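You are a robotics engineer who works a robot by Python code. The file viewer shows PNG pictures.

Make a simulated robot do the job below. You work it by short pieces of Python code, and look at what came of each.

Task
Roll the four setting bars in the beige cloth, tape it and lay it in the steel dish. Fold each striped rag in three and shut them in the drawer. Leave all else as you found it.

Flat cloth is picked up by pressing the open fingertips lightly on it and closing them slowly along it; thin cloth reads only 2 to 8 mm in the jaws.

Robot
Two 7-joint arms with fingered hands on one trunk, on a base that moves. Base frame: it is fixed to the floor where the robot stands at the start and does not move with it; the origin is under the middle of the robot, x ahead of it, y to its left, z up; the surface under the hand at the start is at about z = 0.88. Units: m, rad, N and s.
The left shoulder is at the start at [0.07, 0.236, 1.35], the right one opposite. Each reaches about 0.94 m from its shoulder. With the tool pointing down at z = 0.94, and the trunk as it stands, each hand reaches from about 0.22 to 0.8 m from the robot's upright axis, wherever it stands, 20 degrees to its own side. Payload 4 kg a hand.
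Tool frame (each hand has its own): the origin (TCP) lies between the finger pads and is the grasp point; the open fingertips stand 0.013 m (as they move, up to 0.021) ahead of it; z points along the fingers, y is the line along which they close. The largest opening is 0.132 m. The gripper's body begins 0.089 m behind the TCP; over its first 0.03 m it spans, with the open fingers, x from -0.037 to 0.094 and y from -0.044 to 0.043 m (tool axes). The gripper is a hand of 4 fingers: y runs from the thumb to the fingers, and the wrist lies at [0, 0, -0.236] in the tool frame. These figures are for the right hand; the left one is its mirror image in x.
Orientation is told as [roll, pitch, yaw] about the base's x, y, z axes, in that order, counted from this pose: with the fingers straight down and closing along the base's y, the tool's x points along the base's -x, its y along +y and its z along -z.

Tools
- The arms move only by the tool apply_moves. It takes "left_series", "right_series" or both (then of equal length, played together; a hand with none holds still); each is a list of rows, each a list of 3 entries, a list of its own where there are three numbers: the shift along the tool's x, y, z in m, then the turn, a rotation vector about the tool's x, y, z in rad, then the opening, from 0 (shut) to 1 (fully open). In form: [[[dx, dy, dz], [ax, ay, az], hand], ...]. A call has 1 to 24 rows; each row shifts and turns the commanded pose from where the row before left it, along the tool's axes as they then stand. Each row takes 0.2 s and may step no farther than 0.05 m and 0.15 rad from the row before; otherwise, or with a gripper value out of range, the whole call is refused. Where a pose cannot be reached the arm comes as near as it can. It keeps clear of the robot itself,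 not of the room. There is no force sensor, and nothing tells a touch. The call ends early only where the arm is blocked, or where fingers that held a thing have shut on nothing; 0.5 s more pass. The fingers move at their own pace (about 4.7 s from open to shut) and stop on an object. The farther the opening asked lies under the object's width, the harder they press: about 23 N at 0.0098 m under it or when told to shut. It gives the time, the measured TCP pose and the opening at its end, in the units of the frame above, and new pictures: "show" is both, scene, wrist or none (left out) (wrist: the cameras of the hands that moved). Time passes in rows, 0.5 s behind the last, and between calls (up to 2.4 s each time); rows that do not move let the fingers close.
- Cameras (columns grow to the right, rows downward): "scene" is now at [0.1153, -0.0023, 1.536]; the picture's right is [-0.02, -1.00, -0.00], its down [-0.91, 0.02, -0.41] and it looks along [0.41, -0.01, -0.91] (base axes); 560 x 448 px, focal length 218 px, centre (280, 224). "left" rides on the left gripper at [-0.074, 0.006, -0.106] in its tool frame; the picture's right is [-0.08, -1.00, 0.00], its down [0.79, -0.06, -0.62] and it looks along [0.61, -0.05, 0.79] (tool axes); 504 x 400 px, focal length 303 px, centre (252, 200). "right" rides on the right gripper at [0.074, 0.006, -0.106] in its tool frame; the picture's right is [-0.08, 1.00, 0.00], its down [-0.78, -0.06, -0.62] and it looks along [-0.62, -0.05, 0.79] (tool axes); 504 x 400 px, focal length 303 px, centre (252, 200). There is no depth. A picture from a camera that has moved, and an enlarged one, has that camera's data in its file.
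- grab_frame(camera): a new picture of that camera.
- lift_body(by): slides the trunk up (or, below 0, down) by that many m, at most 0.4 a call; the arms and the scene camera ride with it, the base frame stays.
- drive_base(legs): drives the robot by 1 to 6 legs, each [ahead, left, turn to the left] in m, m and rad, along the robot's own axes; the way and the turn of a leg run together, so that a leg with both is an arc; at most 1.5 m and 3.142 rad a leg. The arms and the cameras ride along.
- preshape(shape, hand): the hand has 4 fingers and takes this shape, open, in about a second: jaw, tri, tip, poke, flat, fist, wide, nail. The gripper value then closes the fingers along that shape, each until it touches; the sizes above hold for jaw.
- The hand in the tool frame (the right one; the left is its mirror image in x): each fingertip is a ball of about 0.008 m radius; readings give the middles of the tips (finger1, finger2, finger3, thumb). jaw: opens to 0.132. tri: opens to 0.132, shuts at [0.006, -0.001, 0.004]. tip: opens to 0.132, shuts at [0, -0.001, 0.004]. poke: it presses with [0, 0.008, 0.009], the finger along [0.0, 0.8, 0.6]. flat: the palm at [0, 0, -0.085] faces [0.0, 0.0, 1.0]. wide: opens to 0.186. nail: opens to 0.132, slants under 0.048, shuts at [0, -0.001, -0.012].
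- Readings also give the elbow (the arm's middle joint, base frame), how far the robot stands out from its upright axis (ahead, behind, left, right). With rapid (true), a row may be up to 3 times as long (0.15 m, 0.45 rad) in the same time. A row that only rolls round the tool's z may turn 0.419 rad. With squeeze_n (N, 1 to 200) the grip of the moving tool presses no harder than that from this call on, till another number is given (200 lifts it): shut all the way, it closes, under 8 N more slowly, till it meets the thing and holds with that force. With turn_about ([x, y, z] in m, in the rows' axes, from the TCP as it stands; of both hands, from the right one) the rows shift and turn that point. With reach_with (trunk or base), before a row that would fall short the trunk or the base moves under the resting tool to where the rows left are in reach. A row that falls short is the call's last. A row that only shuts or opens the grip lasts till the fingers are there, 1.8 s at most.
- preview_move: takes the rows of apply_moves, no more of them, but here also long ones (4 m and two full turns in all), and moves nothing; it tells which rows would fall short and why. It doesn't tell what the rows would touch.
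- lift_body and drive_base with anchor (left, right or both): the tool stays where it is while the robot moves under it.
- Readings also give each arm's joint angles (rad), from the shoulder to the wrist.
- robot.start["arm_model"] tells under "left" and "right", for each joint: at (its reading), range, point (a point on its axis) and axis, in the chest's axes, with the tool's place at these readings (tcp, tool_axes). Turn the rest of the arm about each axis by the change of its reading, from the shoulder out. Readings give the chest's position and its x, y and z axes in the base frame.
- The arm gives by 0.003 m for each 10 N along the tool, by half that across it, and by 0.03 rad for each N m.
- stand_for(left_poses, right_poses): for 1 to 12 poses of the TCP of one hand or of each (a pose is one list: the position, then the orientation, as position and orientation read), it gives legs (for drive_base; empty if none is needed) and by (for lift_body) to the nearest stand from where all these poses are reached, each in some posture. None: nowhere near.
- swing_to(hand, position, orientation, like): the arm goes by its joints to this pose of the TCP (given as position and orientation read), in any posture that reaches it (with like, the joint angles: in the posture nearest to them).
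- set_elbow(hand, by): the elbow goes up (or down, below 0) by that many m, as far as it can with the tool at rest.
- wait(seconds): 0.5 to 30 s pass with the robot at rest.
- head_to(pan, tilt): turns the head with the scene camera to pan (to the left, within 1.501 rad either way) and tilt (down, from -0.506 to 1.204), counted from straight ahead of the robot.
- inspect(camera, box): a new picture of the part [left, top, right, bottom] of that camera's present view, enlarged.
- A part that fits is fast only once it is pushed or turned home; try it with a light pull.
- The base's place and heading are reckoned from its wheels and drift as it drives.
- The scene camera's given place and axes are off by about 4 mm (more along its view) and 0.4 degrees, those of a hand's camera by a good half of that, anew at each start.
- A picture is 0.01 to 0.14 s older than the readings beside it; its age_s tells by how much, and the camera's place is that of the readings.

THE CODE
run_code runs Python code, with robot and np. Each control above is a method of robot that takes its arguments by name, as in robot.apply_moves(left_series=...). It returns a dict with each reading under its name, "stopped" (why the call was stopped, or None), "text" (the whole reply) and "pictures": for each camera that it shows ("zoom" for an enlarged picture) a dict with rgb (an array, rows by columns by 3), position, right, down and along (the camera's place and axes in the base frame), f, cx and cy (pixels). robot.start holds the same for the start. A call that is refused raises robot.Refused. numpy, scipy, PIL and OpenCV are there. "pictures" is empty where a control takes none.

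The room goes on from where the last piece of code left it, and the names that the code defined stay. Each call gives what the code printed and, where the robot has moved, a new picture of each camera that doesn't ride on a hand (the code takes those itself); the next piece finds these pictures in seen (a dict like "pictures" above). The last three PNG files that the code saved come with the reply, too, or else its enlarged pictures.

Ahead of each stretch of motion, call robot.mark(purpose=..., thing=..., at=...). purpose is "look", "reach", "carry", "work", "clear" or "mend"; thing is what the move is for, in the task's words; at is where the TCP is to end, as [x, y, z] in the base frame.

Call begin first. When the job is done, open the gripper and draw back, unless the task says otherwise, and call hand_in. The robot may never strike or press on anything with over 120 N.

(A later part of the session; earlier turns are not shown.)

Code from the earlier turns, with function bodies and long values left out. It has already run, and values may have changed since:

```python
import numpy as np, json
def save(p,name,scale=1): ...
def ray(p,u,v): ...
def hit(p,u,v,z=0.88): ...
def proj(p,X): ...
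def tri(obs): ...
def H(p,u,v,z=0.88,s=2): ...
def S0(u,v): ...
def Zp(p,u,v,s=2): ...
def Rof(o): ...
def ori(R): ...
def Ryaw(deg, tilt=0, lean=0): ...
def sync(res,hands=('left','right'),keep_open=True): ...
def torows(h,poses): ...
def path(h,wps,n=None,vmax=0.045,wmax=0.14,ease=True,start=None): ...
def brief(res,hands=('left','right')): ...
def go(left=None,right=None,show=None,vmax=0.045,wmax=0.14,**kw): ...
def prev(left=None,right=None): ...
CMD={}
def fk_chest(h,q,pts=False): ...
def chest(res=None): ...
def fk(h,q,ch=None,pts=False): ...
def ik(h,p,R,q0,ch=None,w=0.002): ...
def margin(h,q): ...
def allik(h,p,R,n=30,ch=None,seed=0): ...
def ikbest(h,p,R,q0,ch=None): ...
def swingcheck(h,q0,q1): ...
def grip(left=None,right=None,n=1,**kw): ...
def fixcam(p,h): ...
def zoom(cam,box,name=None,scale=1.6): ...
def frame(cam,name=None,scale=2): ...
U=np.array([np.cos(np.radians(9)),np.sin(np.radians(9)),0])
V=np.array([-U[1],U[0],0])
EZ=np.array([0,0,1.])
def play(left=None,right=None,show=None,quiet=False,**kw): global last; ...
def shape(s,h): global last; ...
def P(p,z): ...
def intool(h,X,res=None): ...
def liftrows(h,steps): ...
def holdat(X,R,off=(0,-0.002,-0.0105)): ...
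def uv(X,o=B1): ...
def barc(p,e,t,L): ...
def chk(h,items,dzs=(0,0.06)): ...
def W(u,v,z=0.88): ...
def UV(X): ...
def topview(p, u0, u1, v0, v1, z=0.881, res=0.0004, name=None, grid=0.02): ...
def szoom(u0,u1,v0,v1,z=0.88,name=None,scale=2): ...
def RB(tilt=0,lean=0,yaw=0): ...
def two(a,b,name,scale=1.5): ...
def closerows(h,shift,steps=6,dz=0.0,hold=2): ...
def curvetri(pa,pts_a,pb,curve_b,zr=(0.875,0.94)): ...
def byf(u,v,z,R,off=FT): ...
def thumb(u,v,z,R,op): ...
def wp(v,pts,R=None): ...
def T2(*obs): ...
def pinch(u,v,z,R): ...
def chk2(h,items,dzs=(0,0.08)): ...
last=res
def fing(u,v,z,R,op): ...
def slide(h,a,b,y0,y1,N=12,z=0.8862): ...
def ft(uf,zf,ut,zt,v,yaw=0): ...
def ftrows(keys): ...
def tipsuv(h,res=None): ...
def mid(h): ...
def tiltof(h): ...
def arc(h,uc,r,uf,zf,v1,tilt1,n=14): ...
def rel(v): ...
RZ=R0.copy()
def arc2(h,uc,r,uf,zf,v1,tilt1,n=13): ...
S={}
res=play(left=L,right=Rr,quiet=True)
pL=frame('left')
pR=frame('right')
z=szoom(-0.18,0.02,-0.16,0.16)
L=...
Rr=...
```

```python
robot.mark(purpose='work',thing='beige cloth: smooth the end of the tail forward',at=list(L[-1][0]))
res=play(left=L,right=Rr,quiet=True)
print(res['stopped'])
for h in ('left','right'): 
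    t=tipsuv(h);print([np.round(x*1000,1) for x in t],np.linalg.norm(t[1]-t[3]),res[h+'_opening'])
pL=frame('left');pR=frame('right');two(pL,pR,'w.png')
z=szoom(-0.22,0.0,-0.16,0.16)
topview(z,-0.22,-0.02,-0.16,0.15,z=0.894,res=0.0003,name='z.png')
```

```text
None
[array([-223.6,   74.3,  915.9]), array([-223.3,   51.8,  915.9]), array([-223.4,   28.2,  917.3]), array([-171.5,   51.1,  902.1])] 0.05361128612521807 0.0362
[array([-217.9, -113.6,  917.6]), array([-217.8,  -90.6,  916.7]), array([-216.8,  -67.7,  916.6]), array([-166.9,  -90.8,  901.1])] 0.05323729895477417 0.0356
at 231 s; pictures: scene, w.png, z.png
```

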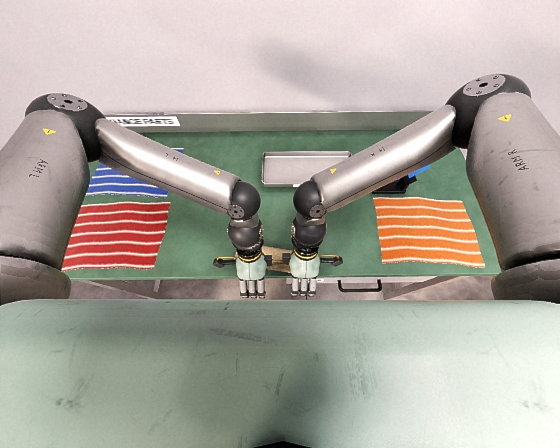

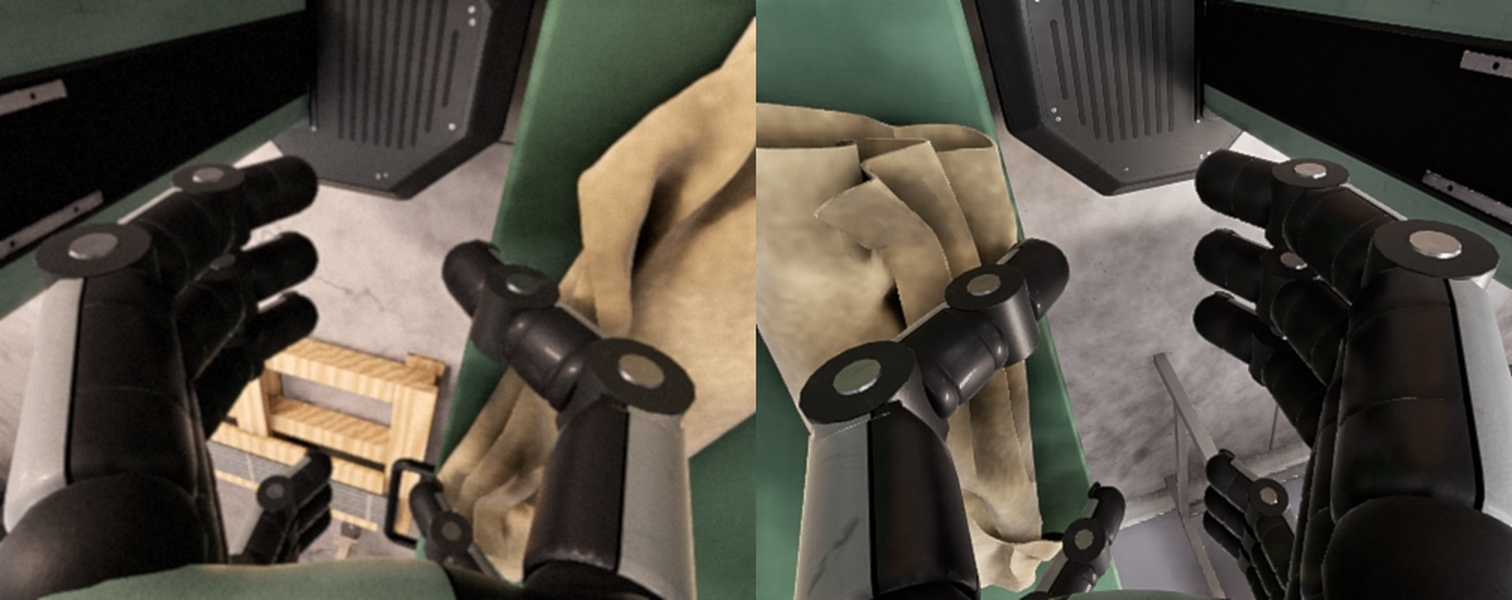

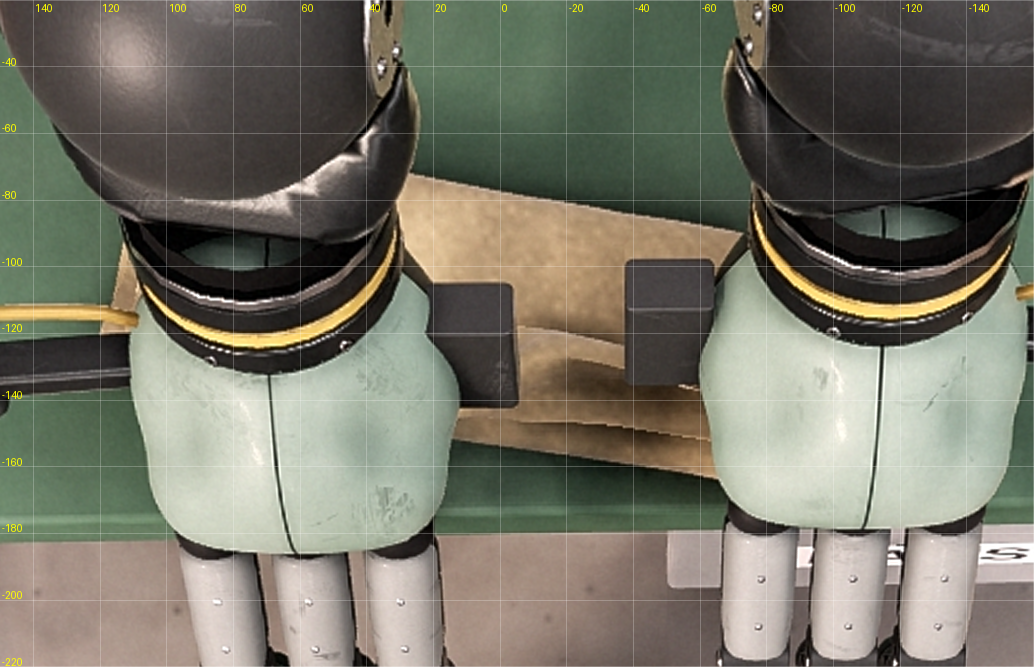

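```python
L=ftrows([(0,-222,0.918,-169,0.903,0.052,0),(3,-222,0.930,-156,0.932,0.045,0),(9,-200,0.925,-102,0.938,0.005,0),(13,-186,0.905,-66,0.925,-0.008,0),(16,-183,0.8895,-61,0.908,-0.008,0)])
Rr=path('right',[(CMD['right'][0]+EZ*0.035-V*0.02,RB(-10),0.07,2),(W(-0.10,-0.19,0.955),RZ,0.10,4),(W(-0.055,-0.215,0.955),RZ,0.10,3)],n=14)
robot.mark(purpose='mend',thing='roll of beige cloth: push it back square',at=list(L[-1][0]))
res=play(left=L,right=Rr,quiet=True)
print(res['stopped'])
for h in ('left',): 
    t=tipsuv(h);print([np.round(x*1000,1) for x in t],np.linalg.norm(t[1]-t[3]),res[h+'_opening'])
pL=frame('left');pR=frame('right');two(pL,pR,'w.png')
z=szoom(-0.22,0.0,-0.16,0.16)
topview(z,-0.22,-0.02,-0.16,0.15,z=0.894,res=0.0003,name='z.png')
a=zoom('right',[230,180,430,390],'a.png',1.6)
```

```text
None
[array([-184.7,   15.4,  888.9]), array([-185. ,   -8.2,  888.6]), array([-184. ,  -30.8,  888.2]), array([-64.9,  -8. , 906.7])] 0.12145641193448783 0.1036
at 235 s; pictures: scene, w.png, z.png, a.png
```

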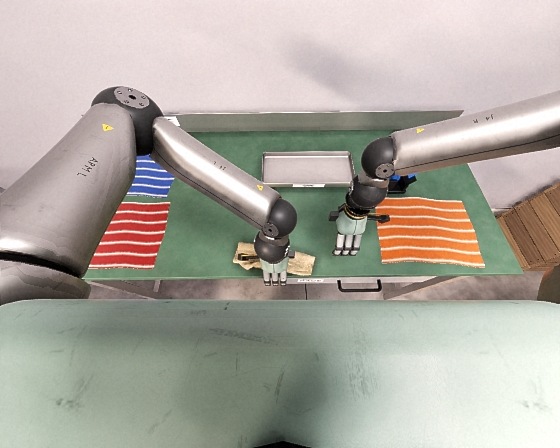

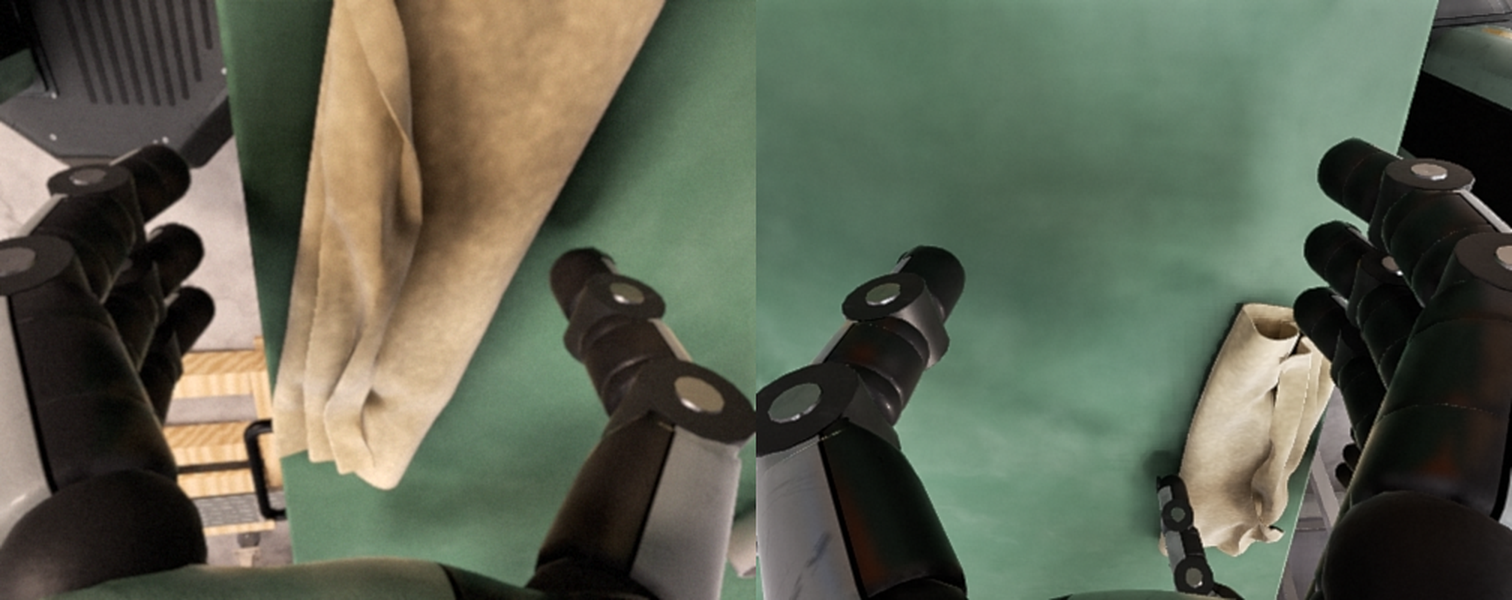

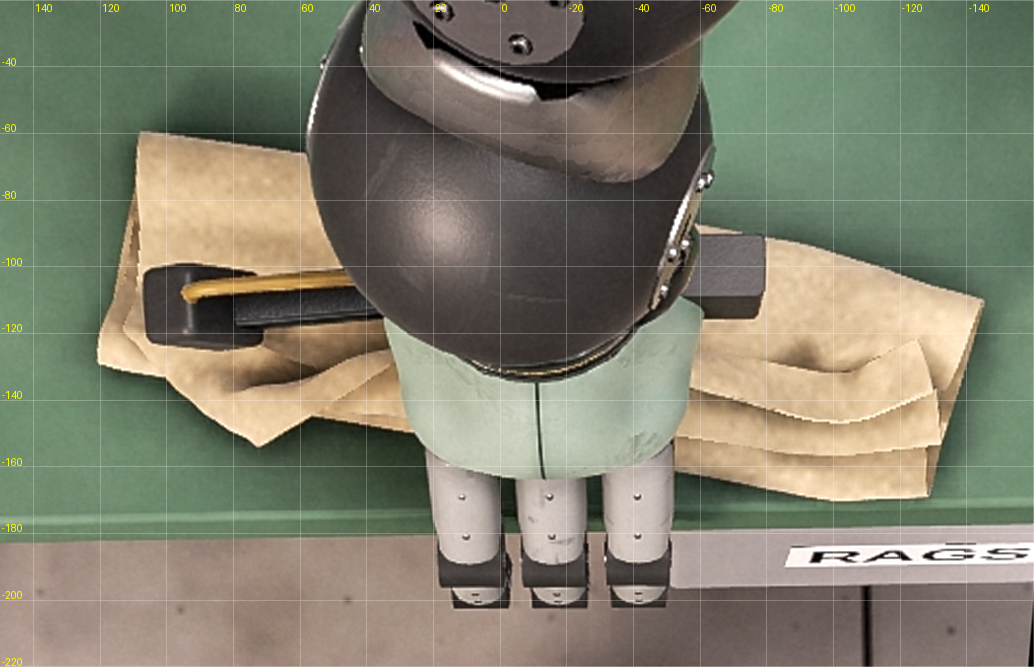

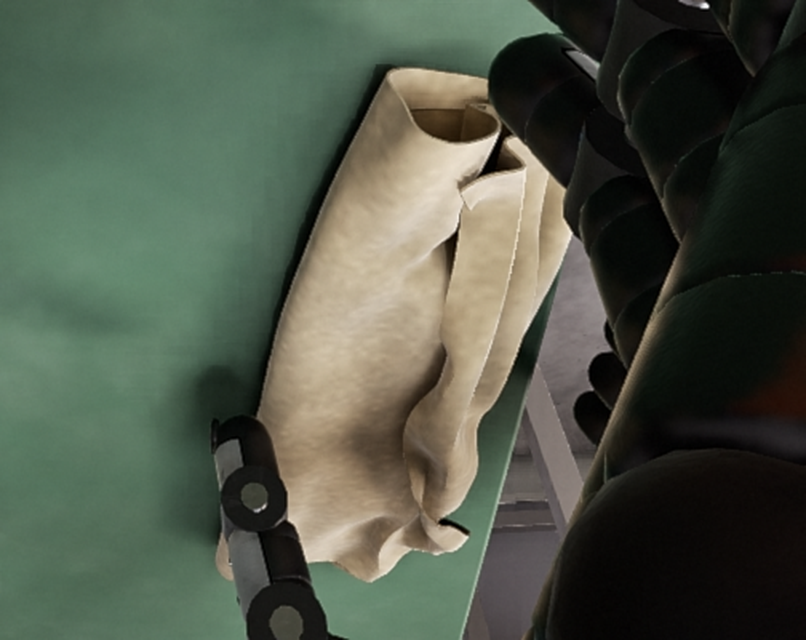

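```python
L=ftrows([(0,-183,0.8895,-61,0.908,-0.008,0),(2,-168,0.8895,-46,0.908,-0.008,0),(6,-128,0.8895,-6,0.908,-0.008,0),(7,-122,0.8895,0,0.908,-0.008,0)])
robot.mark(purpose='mend',thing='roll of beige cloth: push it back square',at=list(L[-1][0]))
res=play(left=L,quiet=True)
print(res['stopped'])
t=tipsuv('left');print([np.round(x*1000,1) for x in t])
pL=frame('left');pR=frame('right');two(pL,pR,'w.png')
z=szoom(-0.18,0.02,-0.16,0.16)
topview(z,-0.18,0.02,-0.16,0.15,z=0.894,res=0.0003,name='z.png')
```

```text
None
[array([-125.1,   14.7,  889.2]), array([-124. ,   -8.4,  888.5]), array([-124.3,  -31.8,  887.2]), array([ -3.8,  -8.4, 906.3])]
at 237 s; pictures: scene, w.png, z.png
```

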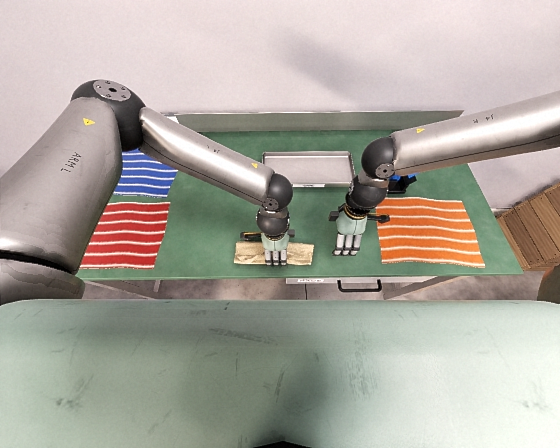

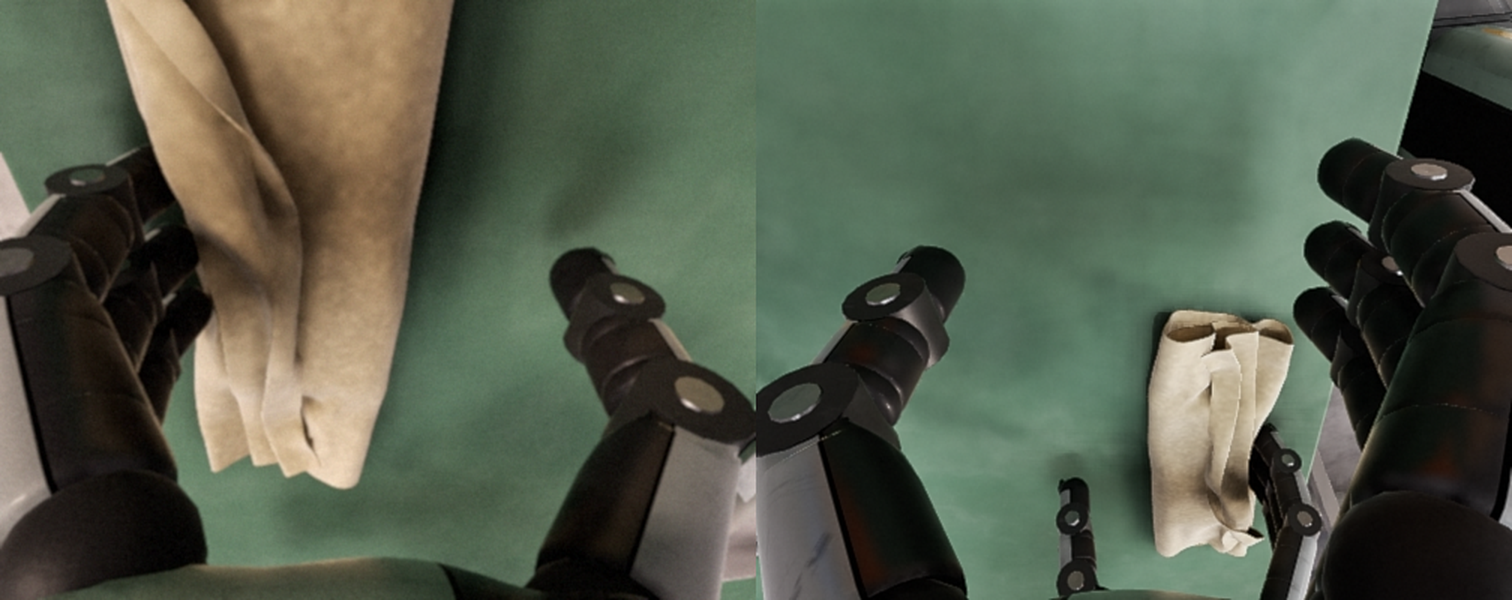

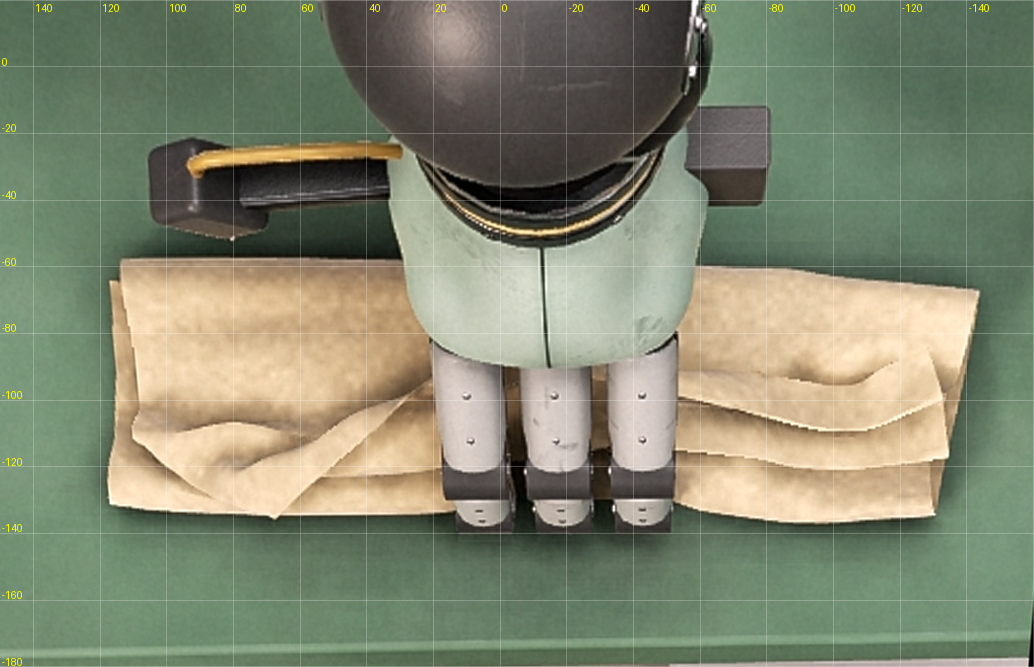

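```python
L=ftrows([(0,-122,0.8895,0,0.908,-0.008,0),(2,-142,0.893,-24,0.909,-0.006,0),(5,-158,0.915,-52,0.909,0.0,0),(9,-184,0.920,-92,0.9075,0.002,0),(12,-198,0.920,-110,0.9065,0.002,0)])
robot.mark(purpose='work',thing='beige cloth: lay the end of the tail forward',at=list(L[-1][0]))
res=play(left=L,quiet=True)
print(res['stopped'])
t=tipsuv('left');print([np.round(x*1000,1) for x in t],last['left_fingertips'])
pL=frame('left');pR=frame('right');two(pL,pR,'w.png')
z=szoom(-0.18,0.02,-0.16,0.16)
topview(z,-0.18,0.02,-0.16,0.15,z=0.894,res=0.0003,name='z.png')
a=zoom('right',[230,180,430,390],'a.png',1.6)
```

```text
None
[array([-199.4,   24.2,  918.3]), array([-199.1,    1. ,  918.3]), array([-199.3,  -20.5,  918.6]), array([-111.8,    1.7,  905.3])] [[-0.0225, 0.0432, 0.0051], [0.0007, 0.0429, 0.0049], [0.0222, 0.0432, 0.0046], [0.0001, -0.0453, 0.0032]]
at 240 s; pictures: scene, w.png, z.png, a.png
```

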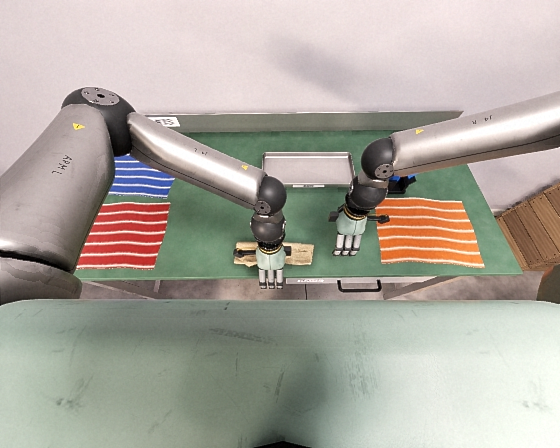

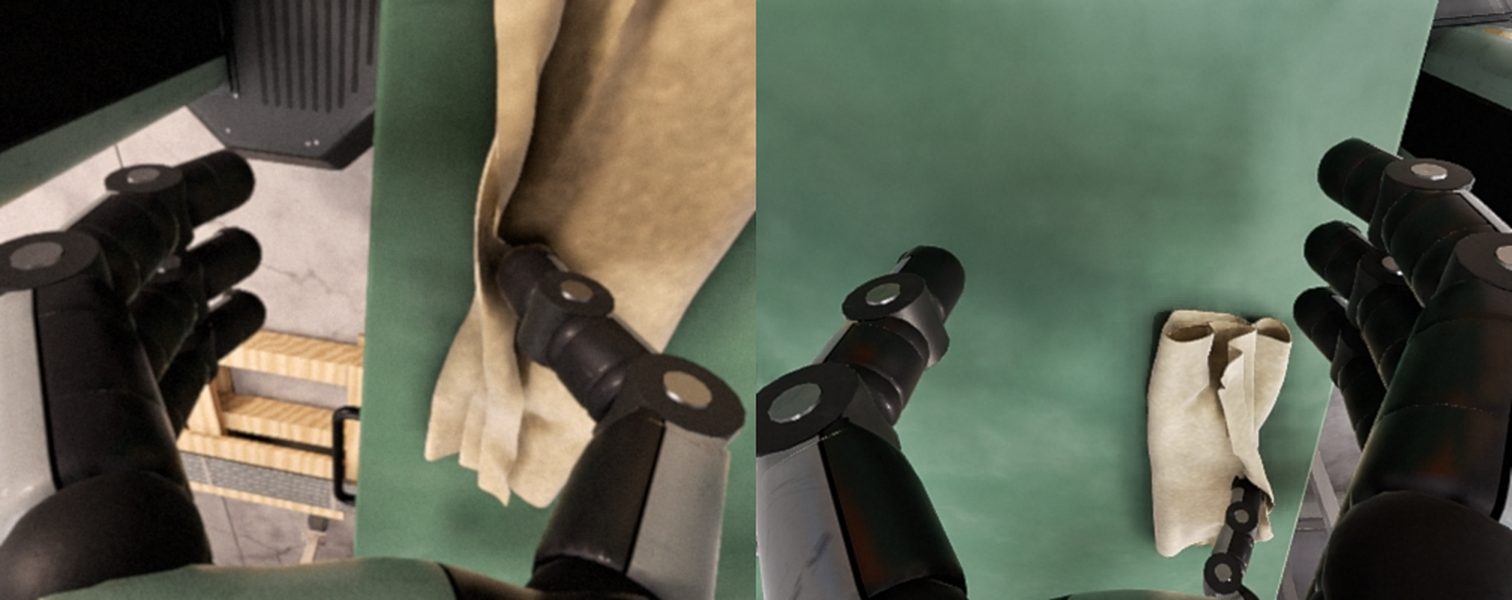

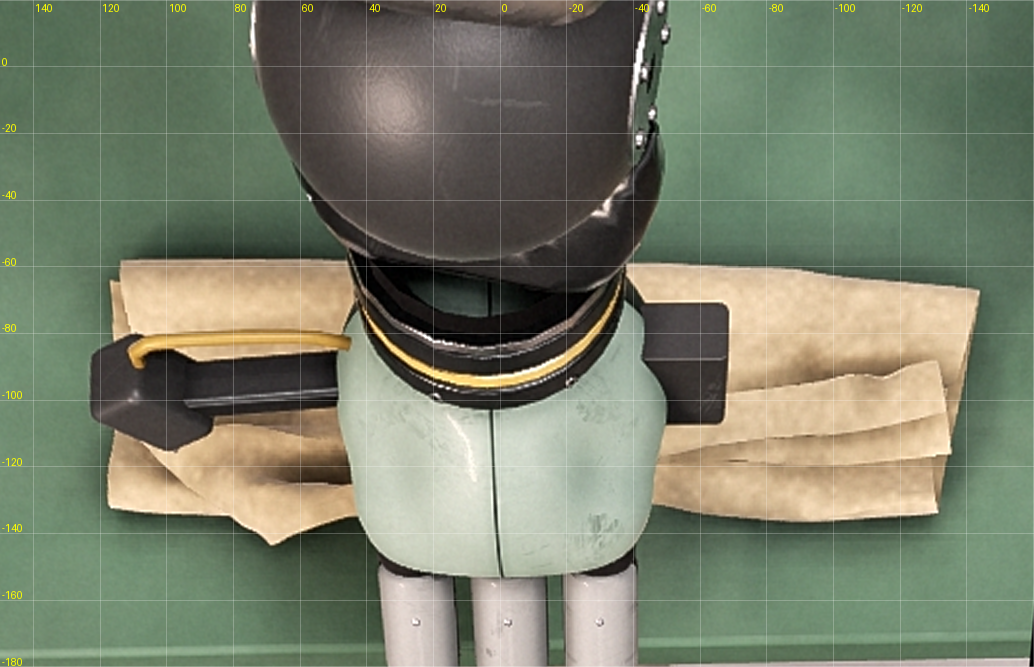

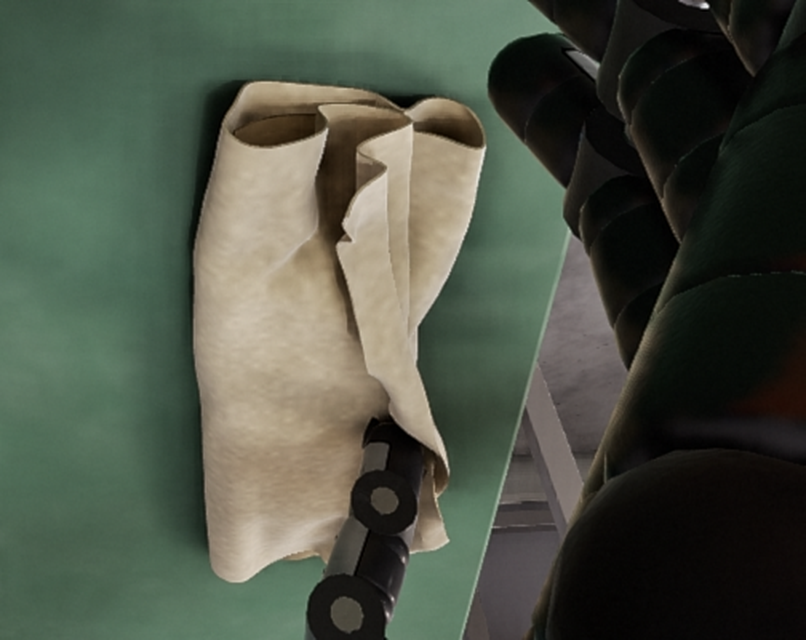

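```python
L=ftrows([(0,-198,0.920,-110,0.9065,0.002,0),(2,-210,0.920,-122,0.9055,0.002,0),(4,-221,0.913,-133,0.899,0.002,0),(6,-223,0.906,-135,0.8915,0.002,0)])
res=play(left=L,quiet=True)
print(res['stopped'])
t=tipsuv('left');print([np.round(x*1000,1) for x in t],last['left_fingertips'])
pL=frame('left');pR=frame('right');two(pL,pR,'w.png')
z=szoom(-0.18,0.02,-0.16,0.16)
topview(z,-0.18,0.02,-0.16,0.15,z=0.894,res=0.0003,name='z.png')
a=zoom('right',[230,180,430,390],'a.png',1.6)
```

```text
None
[array([-224. ,   24.9,  904.1]), array([-223.6,    1.7,  904.2]), array([-223.9,  -19.8,  904.4]), array([-136.5,    2.3,  890.2])] [[-0.0225, 0.0432, 0.0051], [0.0007, 0.0429, 0.0049], [0.0222, 0.0432, 0.0046], [0.0001, -0.0453, 0.0032]]
at 242 s; pictures: scene, w.png, z.png, a.png
```

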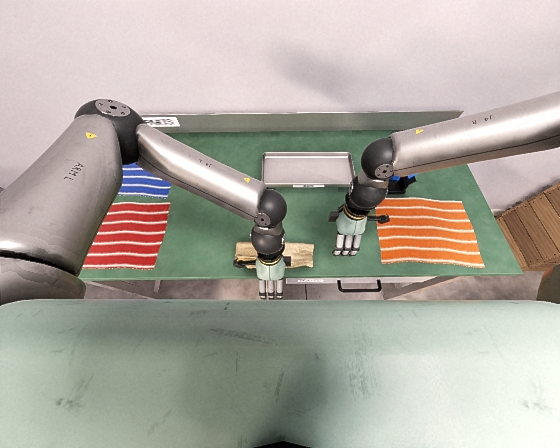

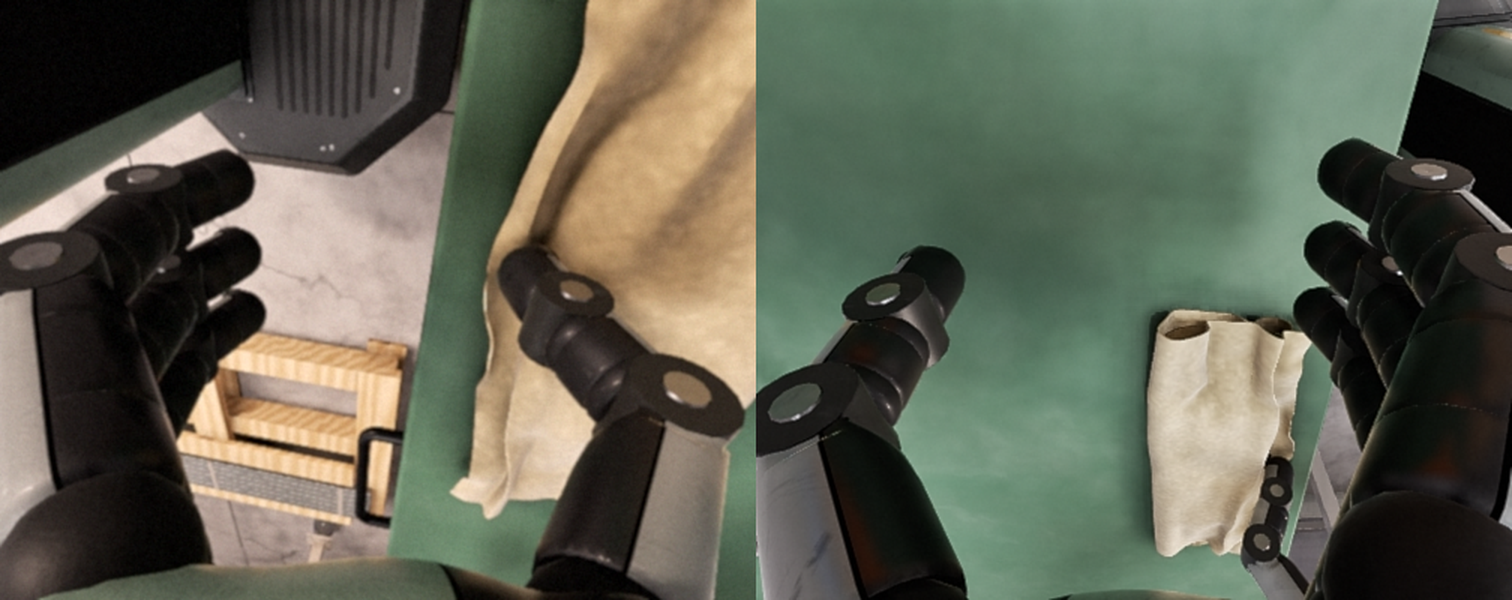

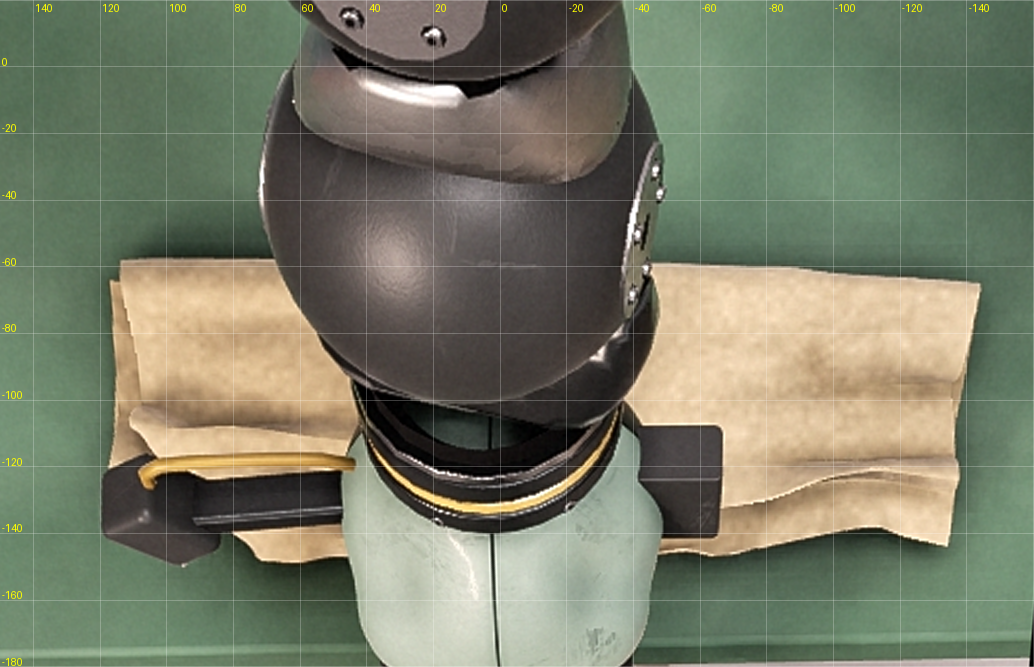

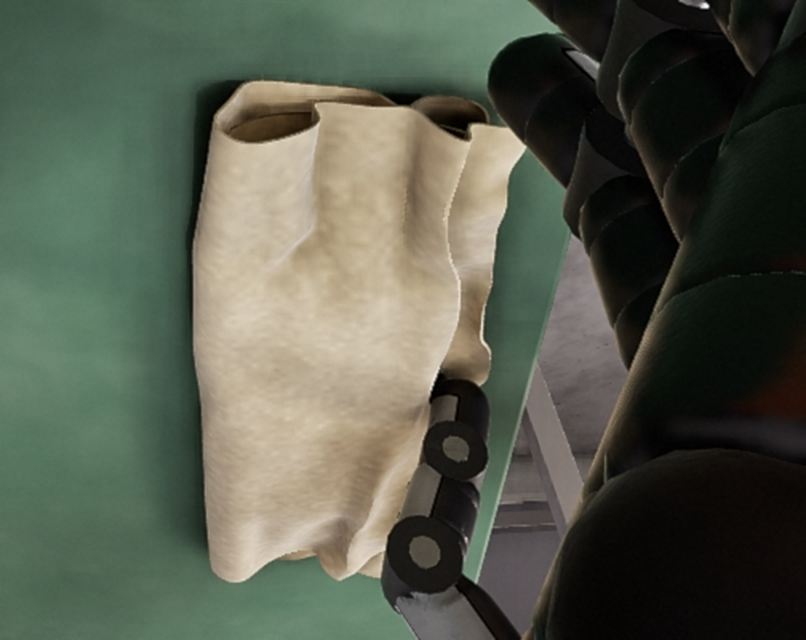

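```python
L=ftrows([(0,-223,0.906,-135,0.8915,0.002,0),(2,-219,0.912,-131,0.910,0.002,0),(4,-198,0.908,-110,0.912,0.002,0),(6,-195,0.899,-107,0.9025,0.002,0),(7,-192,0.899,-104,0.9025,0.002,0),(12,-150,0.899,-62,0.9025,0.002,0),(13,-146,0.899,-58,0.9025,0.002,0)])
robot.mark(purpose='work',thing='roll the cloth on',at=list(L[-1][0]))
res=play(left=L,quiet=True)
print(res['stopped'])
t=tipsuv('left');print([np.round(x*1000,1) for x in t],last['left_fingertips'])
pL=frame('left');pR=frame('right');two(pL,pR,'w.png')
z=szoom(-0.16,0.04,-0.16,0.16)
topview(z,-0.16,0.04,-0.16,0.15,z=0.894,res=0.0003,name='z.png')
a=zoom('right',[190,180,390,390],'a.png',1.6)
```

```text
None
[array([-147.9,   24.6,  897.5]), array([-147.7,    1.4,  897.6]), array([-148. ,  -20.1,  897.9]), array([-61.2,   1.7, 900.5])] [[-0.0225, 0.0432, 0.0051], [0.0007, 0.0429, 0.0049], [0.0222, 0.0432, 0.0046], [0.0003, -0.0436, 0.004]]
at 245 s; pictures: scene, w.png, z.png, a.png
```

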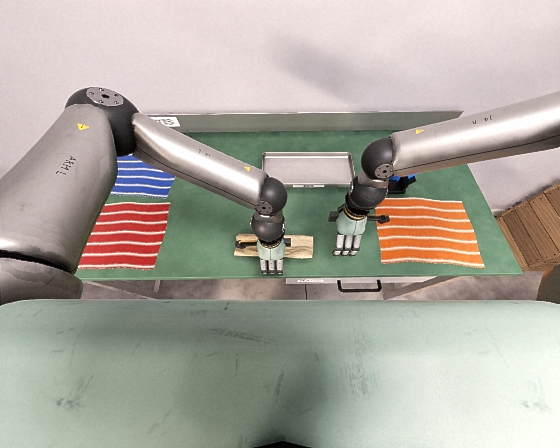

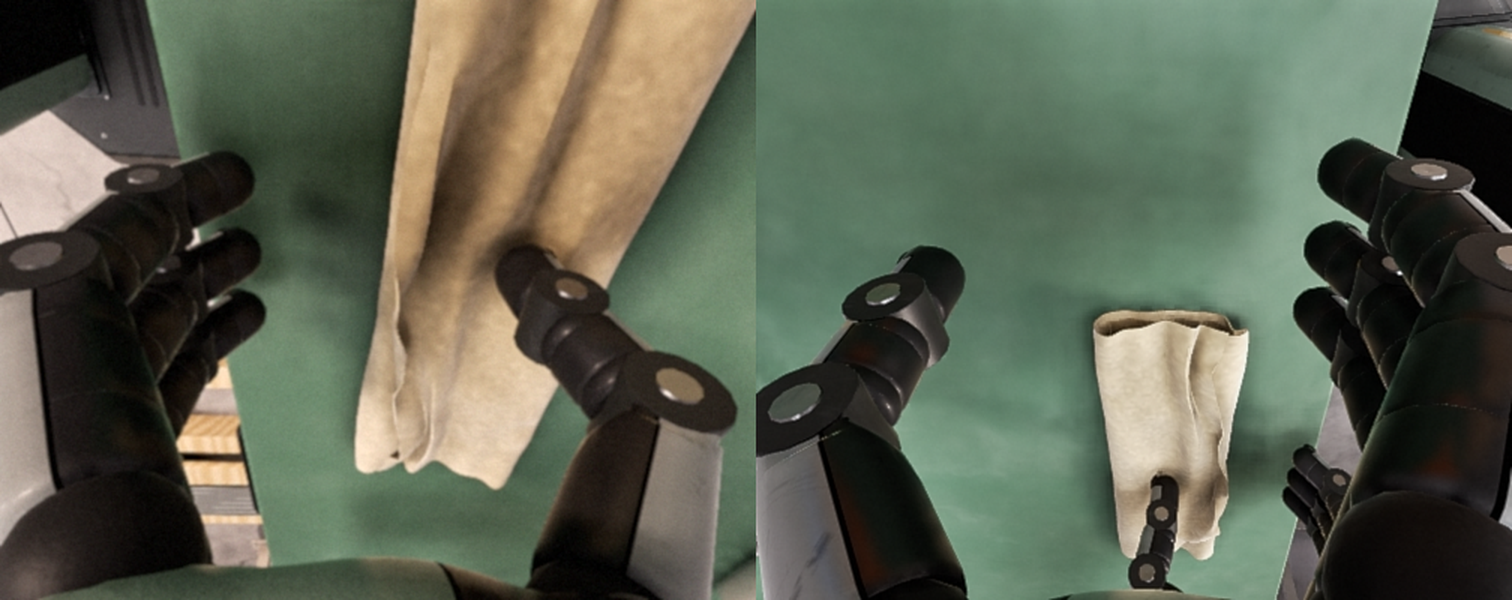

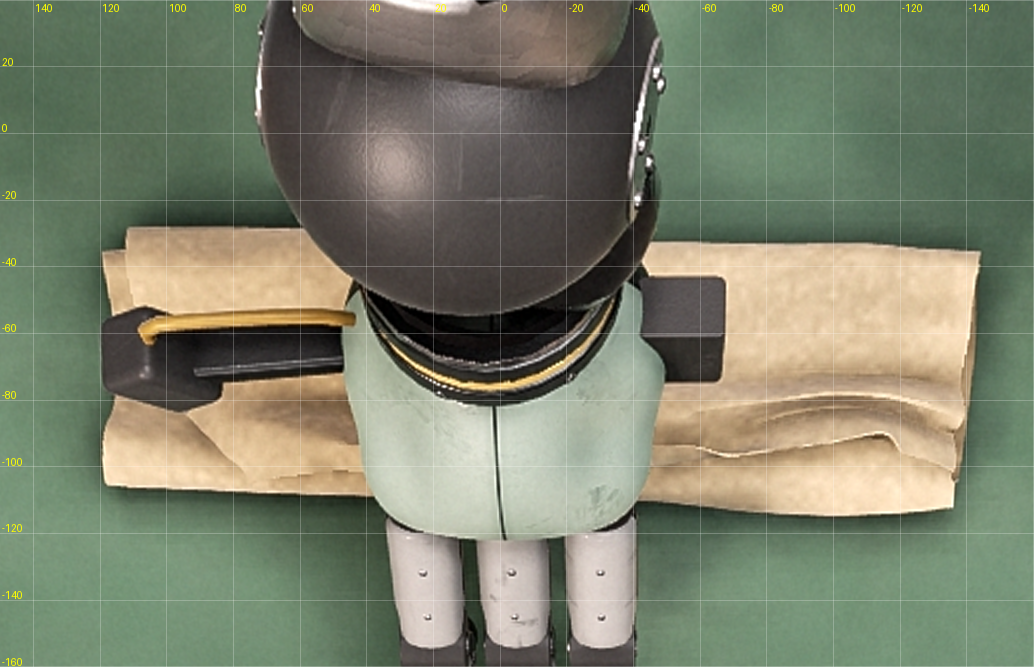

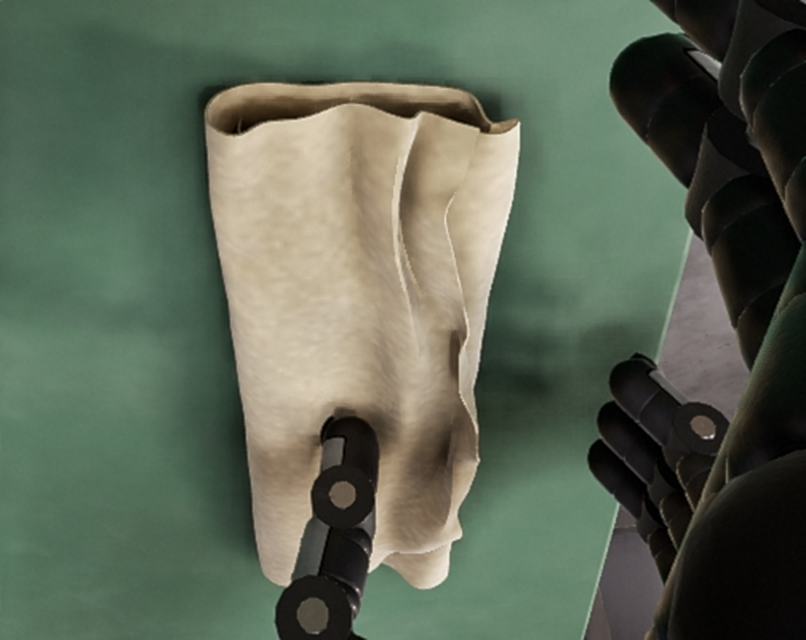

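```python
L=ftrows([(0,-146,0.899,-58,0.9025,0.002,0),(1,-142,0.8995,-54,0.903,0.002,0),(6,-107,0.8995,-19,0.903,0.002,0),(7,-104,0.8995,-16,0.903,0.002,0)])
robot.mark(purpose='work',thing='roll the cloth on',at=list(L[-1][0]))
res=play(left=L,quiet=True)
print(res['stopped'])
t=tipsuv('left');print([np.round(x*1000,1) for x in t],last['left_fingertips'])
pL=frame('left');pR=frame('right');two(pL,pR,'w.png')
z=szoom(-0.14,0.06,-0.16,0.16)
topview(z,-0.14,0.06,-0.16,0.15,z=0.894,res=0.0003,name='z.png')
a=zoom('right',[160,180,360,390],'a.png',1.6)
```

```text
None
[array([-106. ,   24.6,  897.8]), array([-105.7,    1.4,  898. ]), array([-106. ,  -20.1,  898.2]), array([-18. ,   2.1, 900.9])] [[-0.0225, 0.0432, 0.0051], [0.0007, 0.0429, 0.0049], [0.0222, 0.0432, 0.0046], [0.0, -0.0449, 0.0041]]
at 247 s; pictures: scene, w.png, z.png, a.png
```

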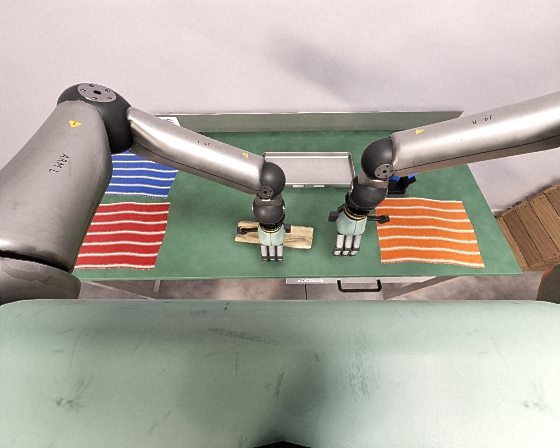

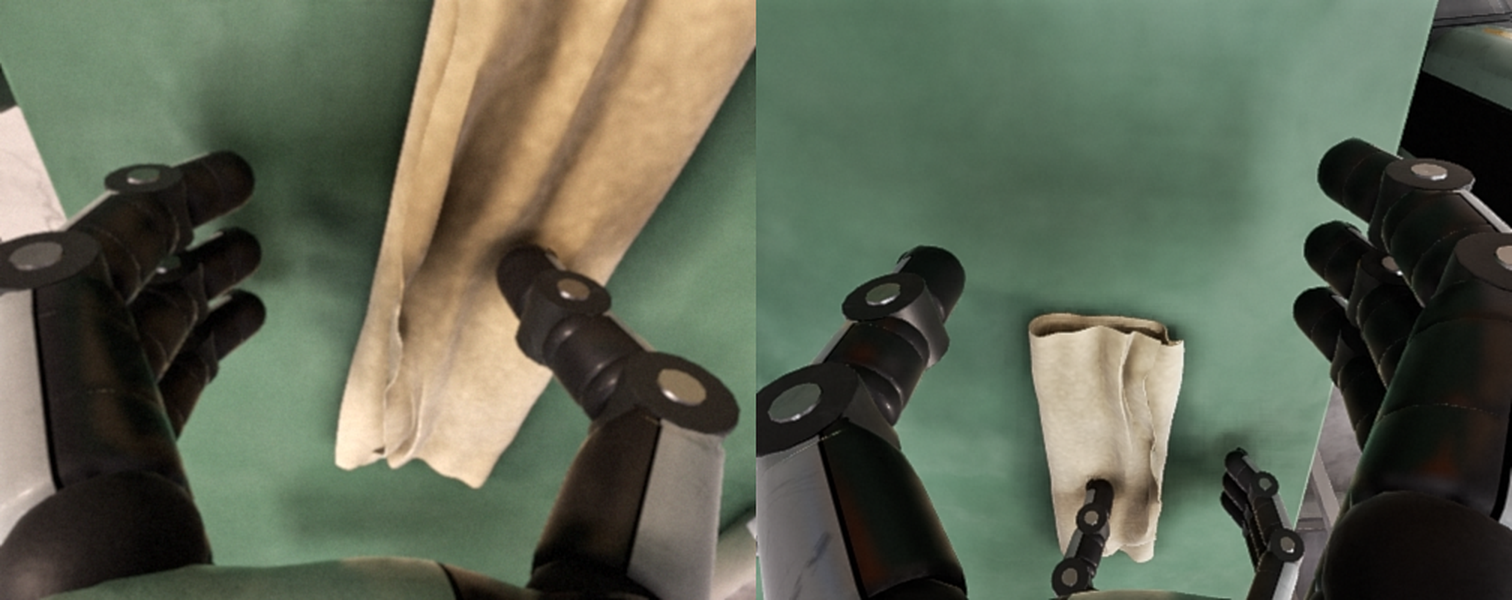

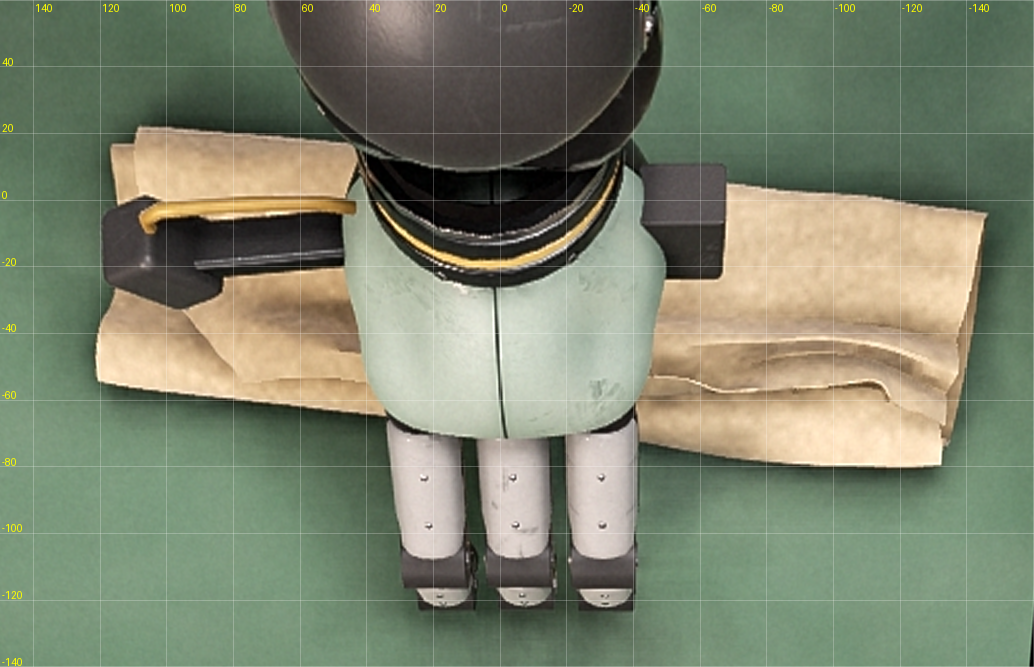

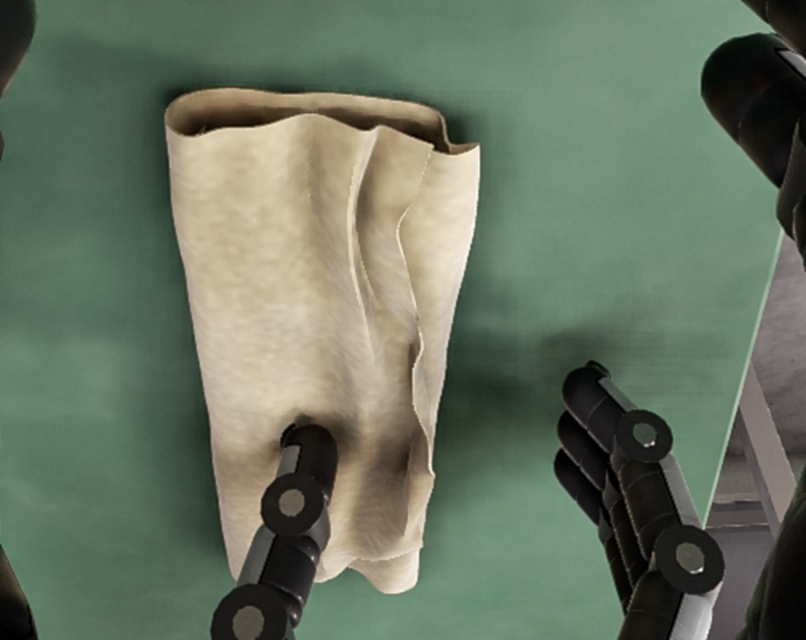

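```python
topview(pL,-0.10,0.04,-0.10,0.09,z=0.897,res=0.0002,name='t.png')
a=zoom('left',[220,60,380,300],'a.png',2)
```

```text
at 247 s; pictures: t.png, a.png
```

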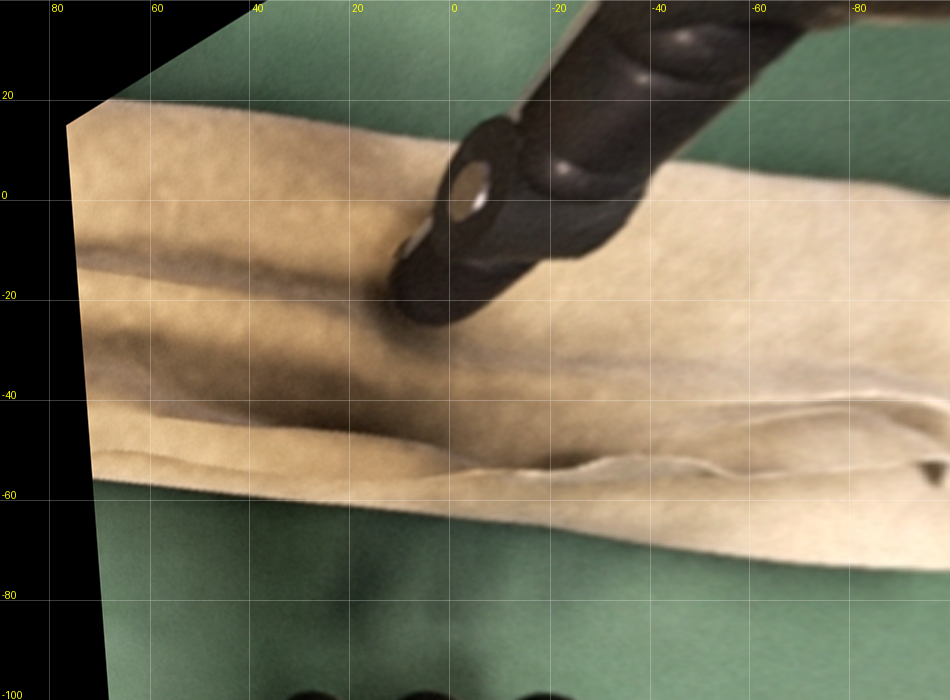

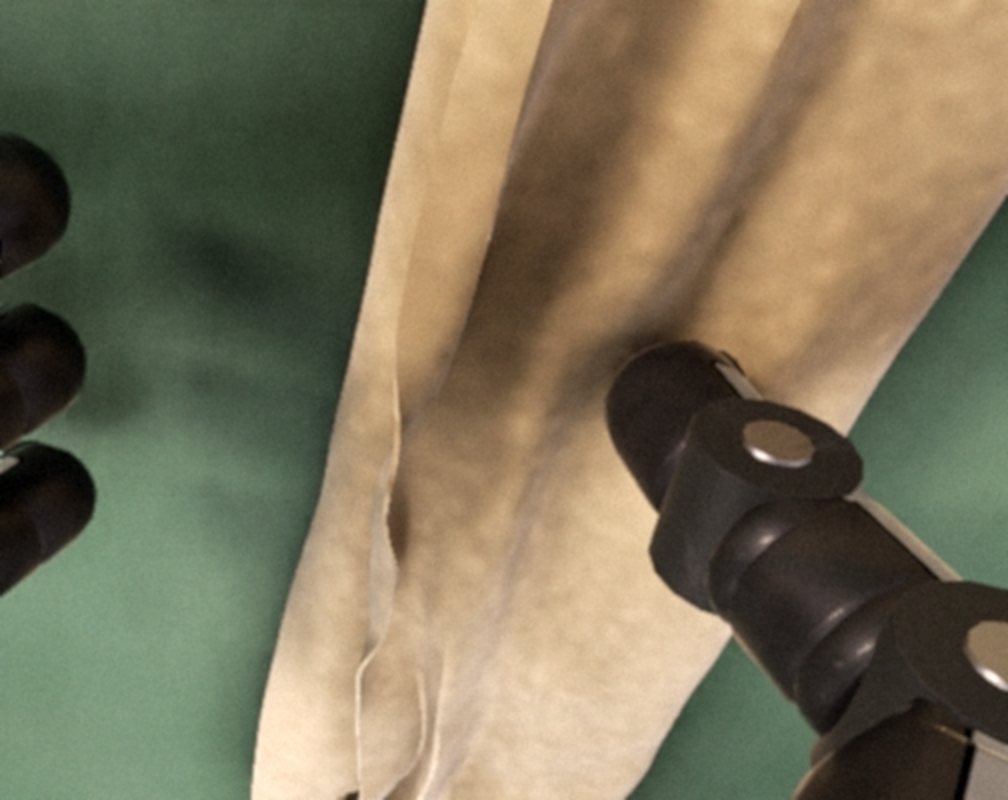

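```python
L=ftrows([(0,-104,0.8995,-16,0.903,0.002,0),(2,-98,0.920,-10,0.921,0.001,0),(4,-54,0.923,34,0.924,-0.003,0),(5,-48,0.914,40,0.916,-0.004,0),(7,-46,0.9028,42,0.906,-0.004,0),(8,-42,0.9028,46,0.906,-0.004,0),(13,-7,0.9028,81,0.906,-0.004,0),(14,-4,0.9028,84,0.906,-0.004,0)])
robot.mark(purpose='work',thing='roll the cloth on',at=list(L[-1][0]))
res=play(left=L,quiet=True)
print(res['stopped'])
t=tipsuv('left');print([np.round(x*1000,1) for x in t],last['left_fingertips'])
pL=frame('left');pR=frame('right');two(pL,pR,'w.png')
z=szoom(-0.12,0.08,-0.16,0.16)
topview(z,-0.12,0.08,-0.16,0.15,z=0.894,res=0.0003,name='z.png')
a=zoom('right',[130,180,330,390],'a.png',1.6)
```

```text
None
[array([ -7.1,  18.8, 902.1]), array([ -6.9,  -4.4, 902.3]), array([ -6.6, -26.2, 901. ]), array([ 80.9,  -3.8, 904.1])] [[-0.0225, 0.0432, 0.0051], [0.0007, 0.0429, 0.0049], [0.0225, 0.0426, 0.0061], [0.0, -0.0449, 0.0041]]
at 250 s; pictures: scene, w.png, z.png, a.png
```

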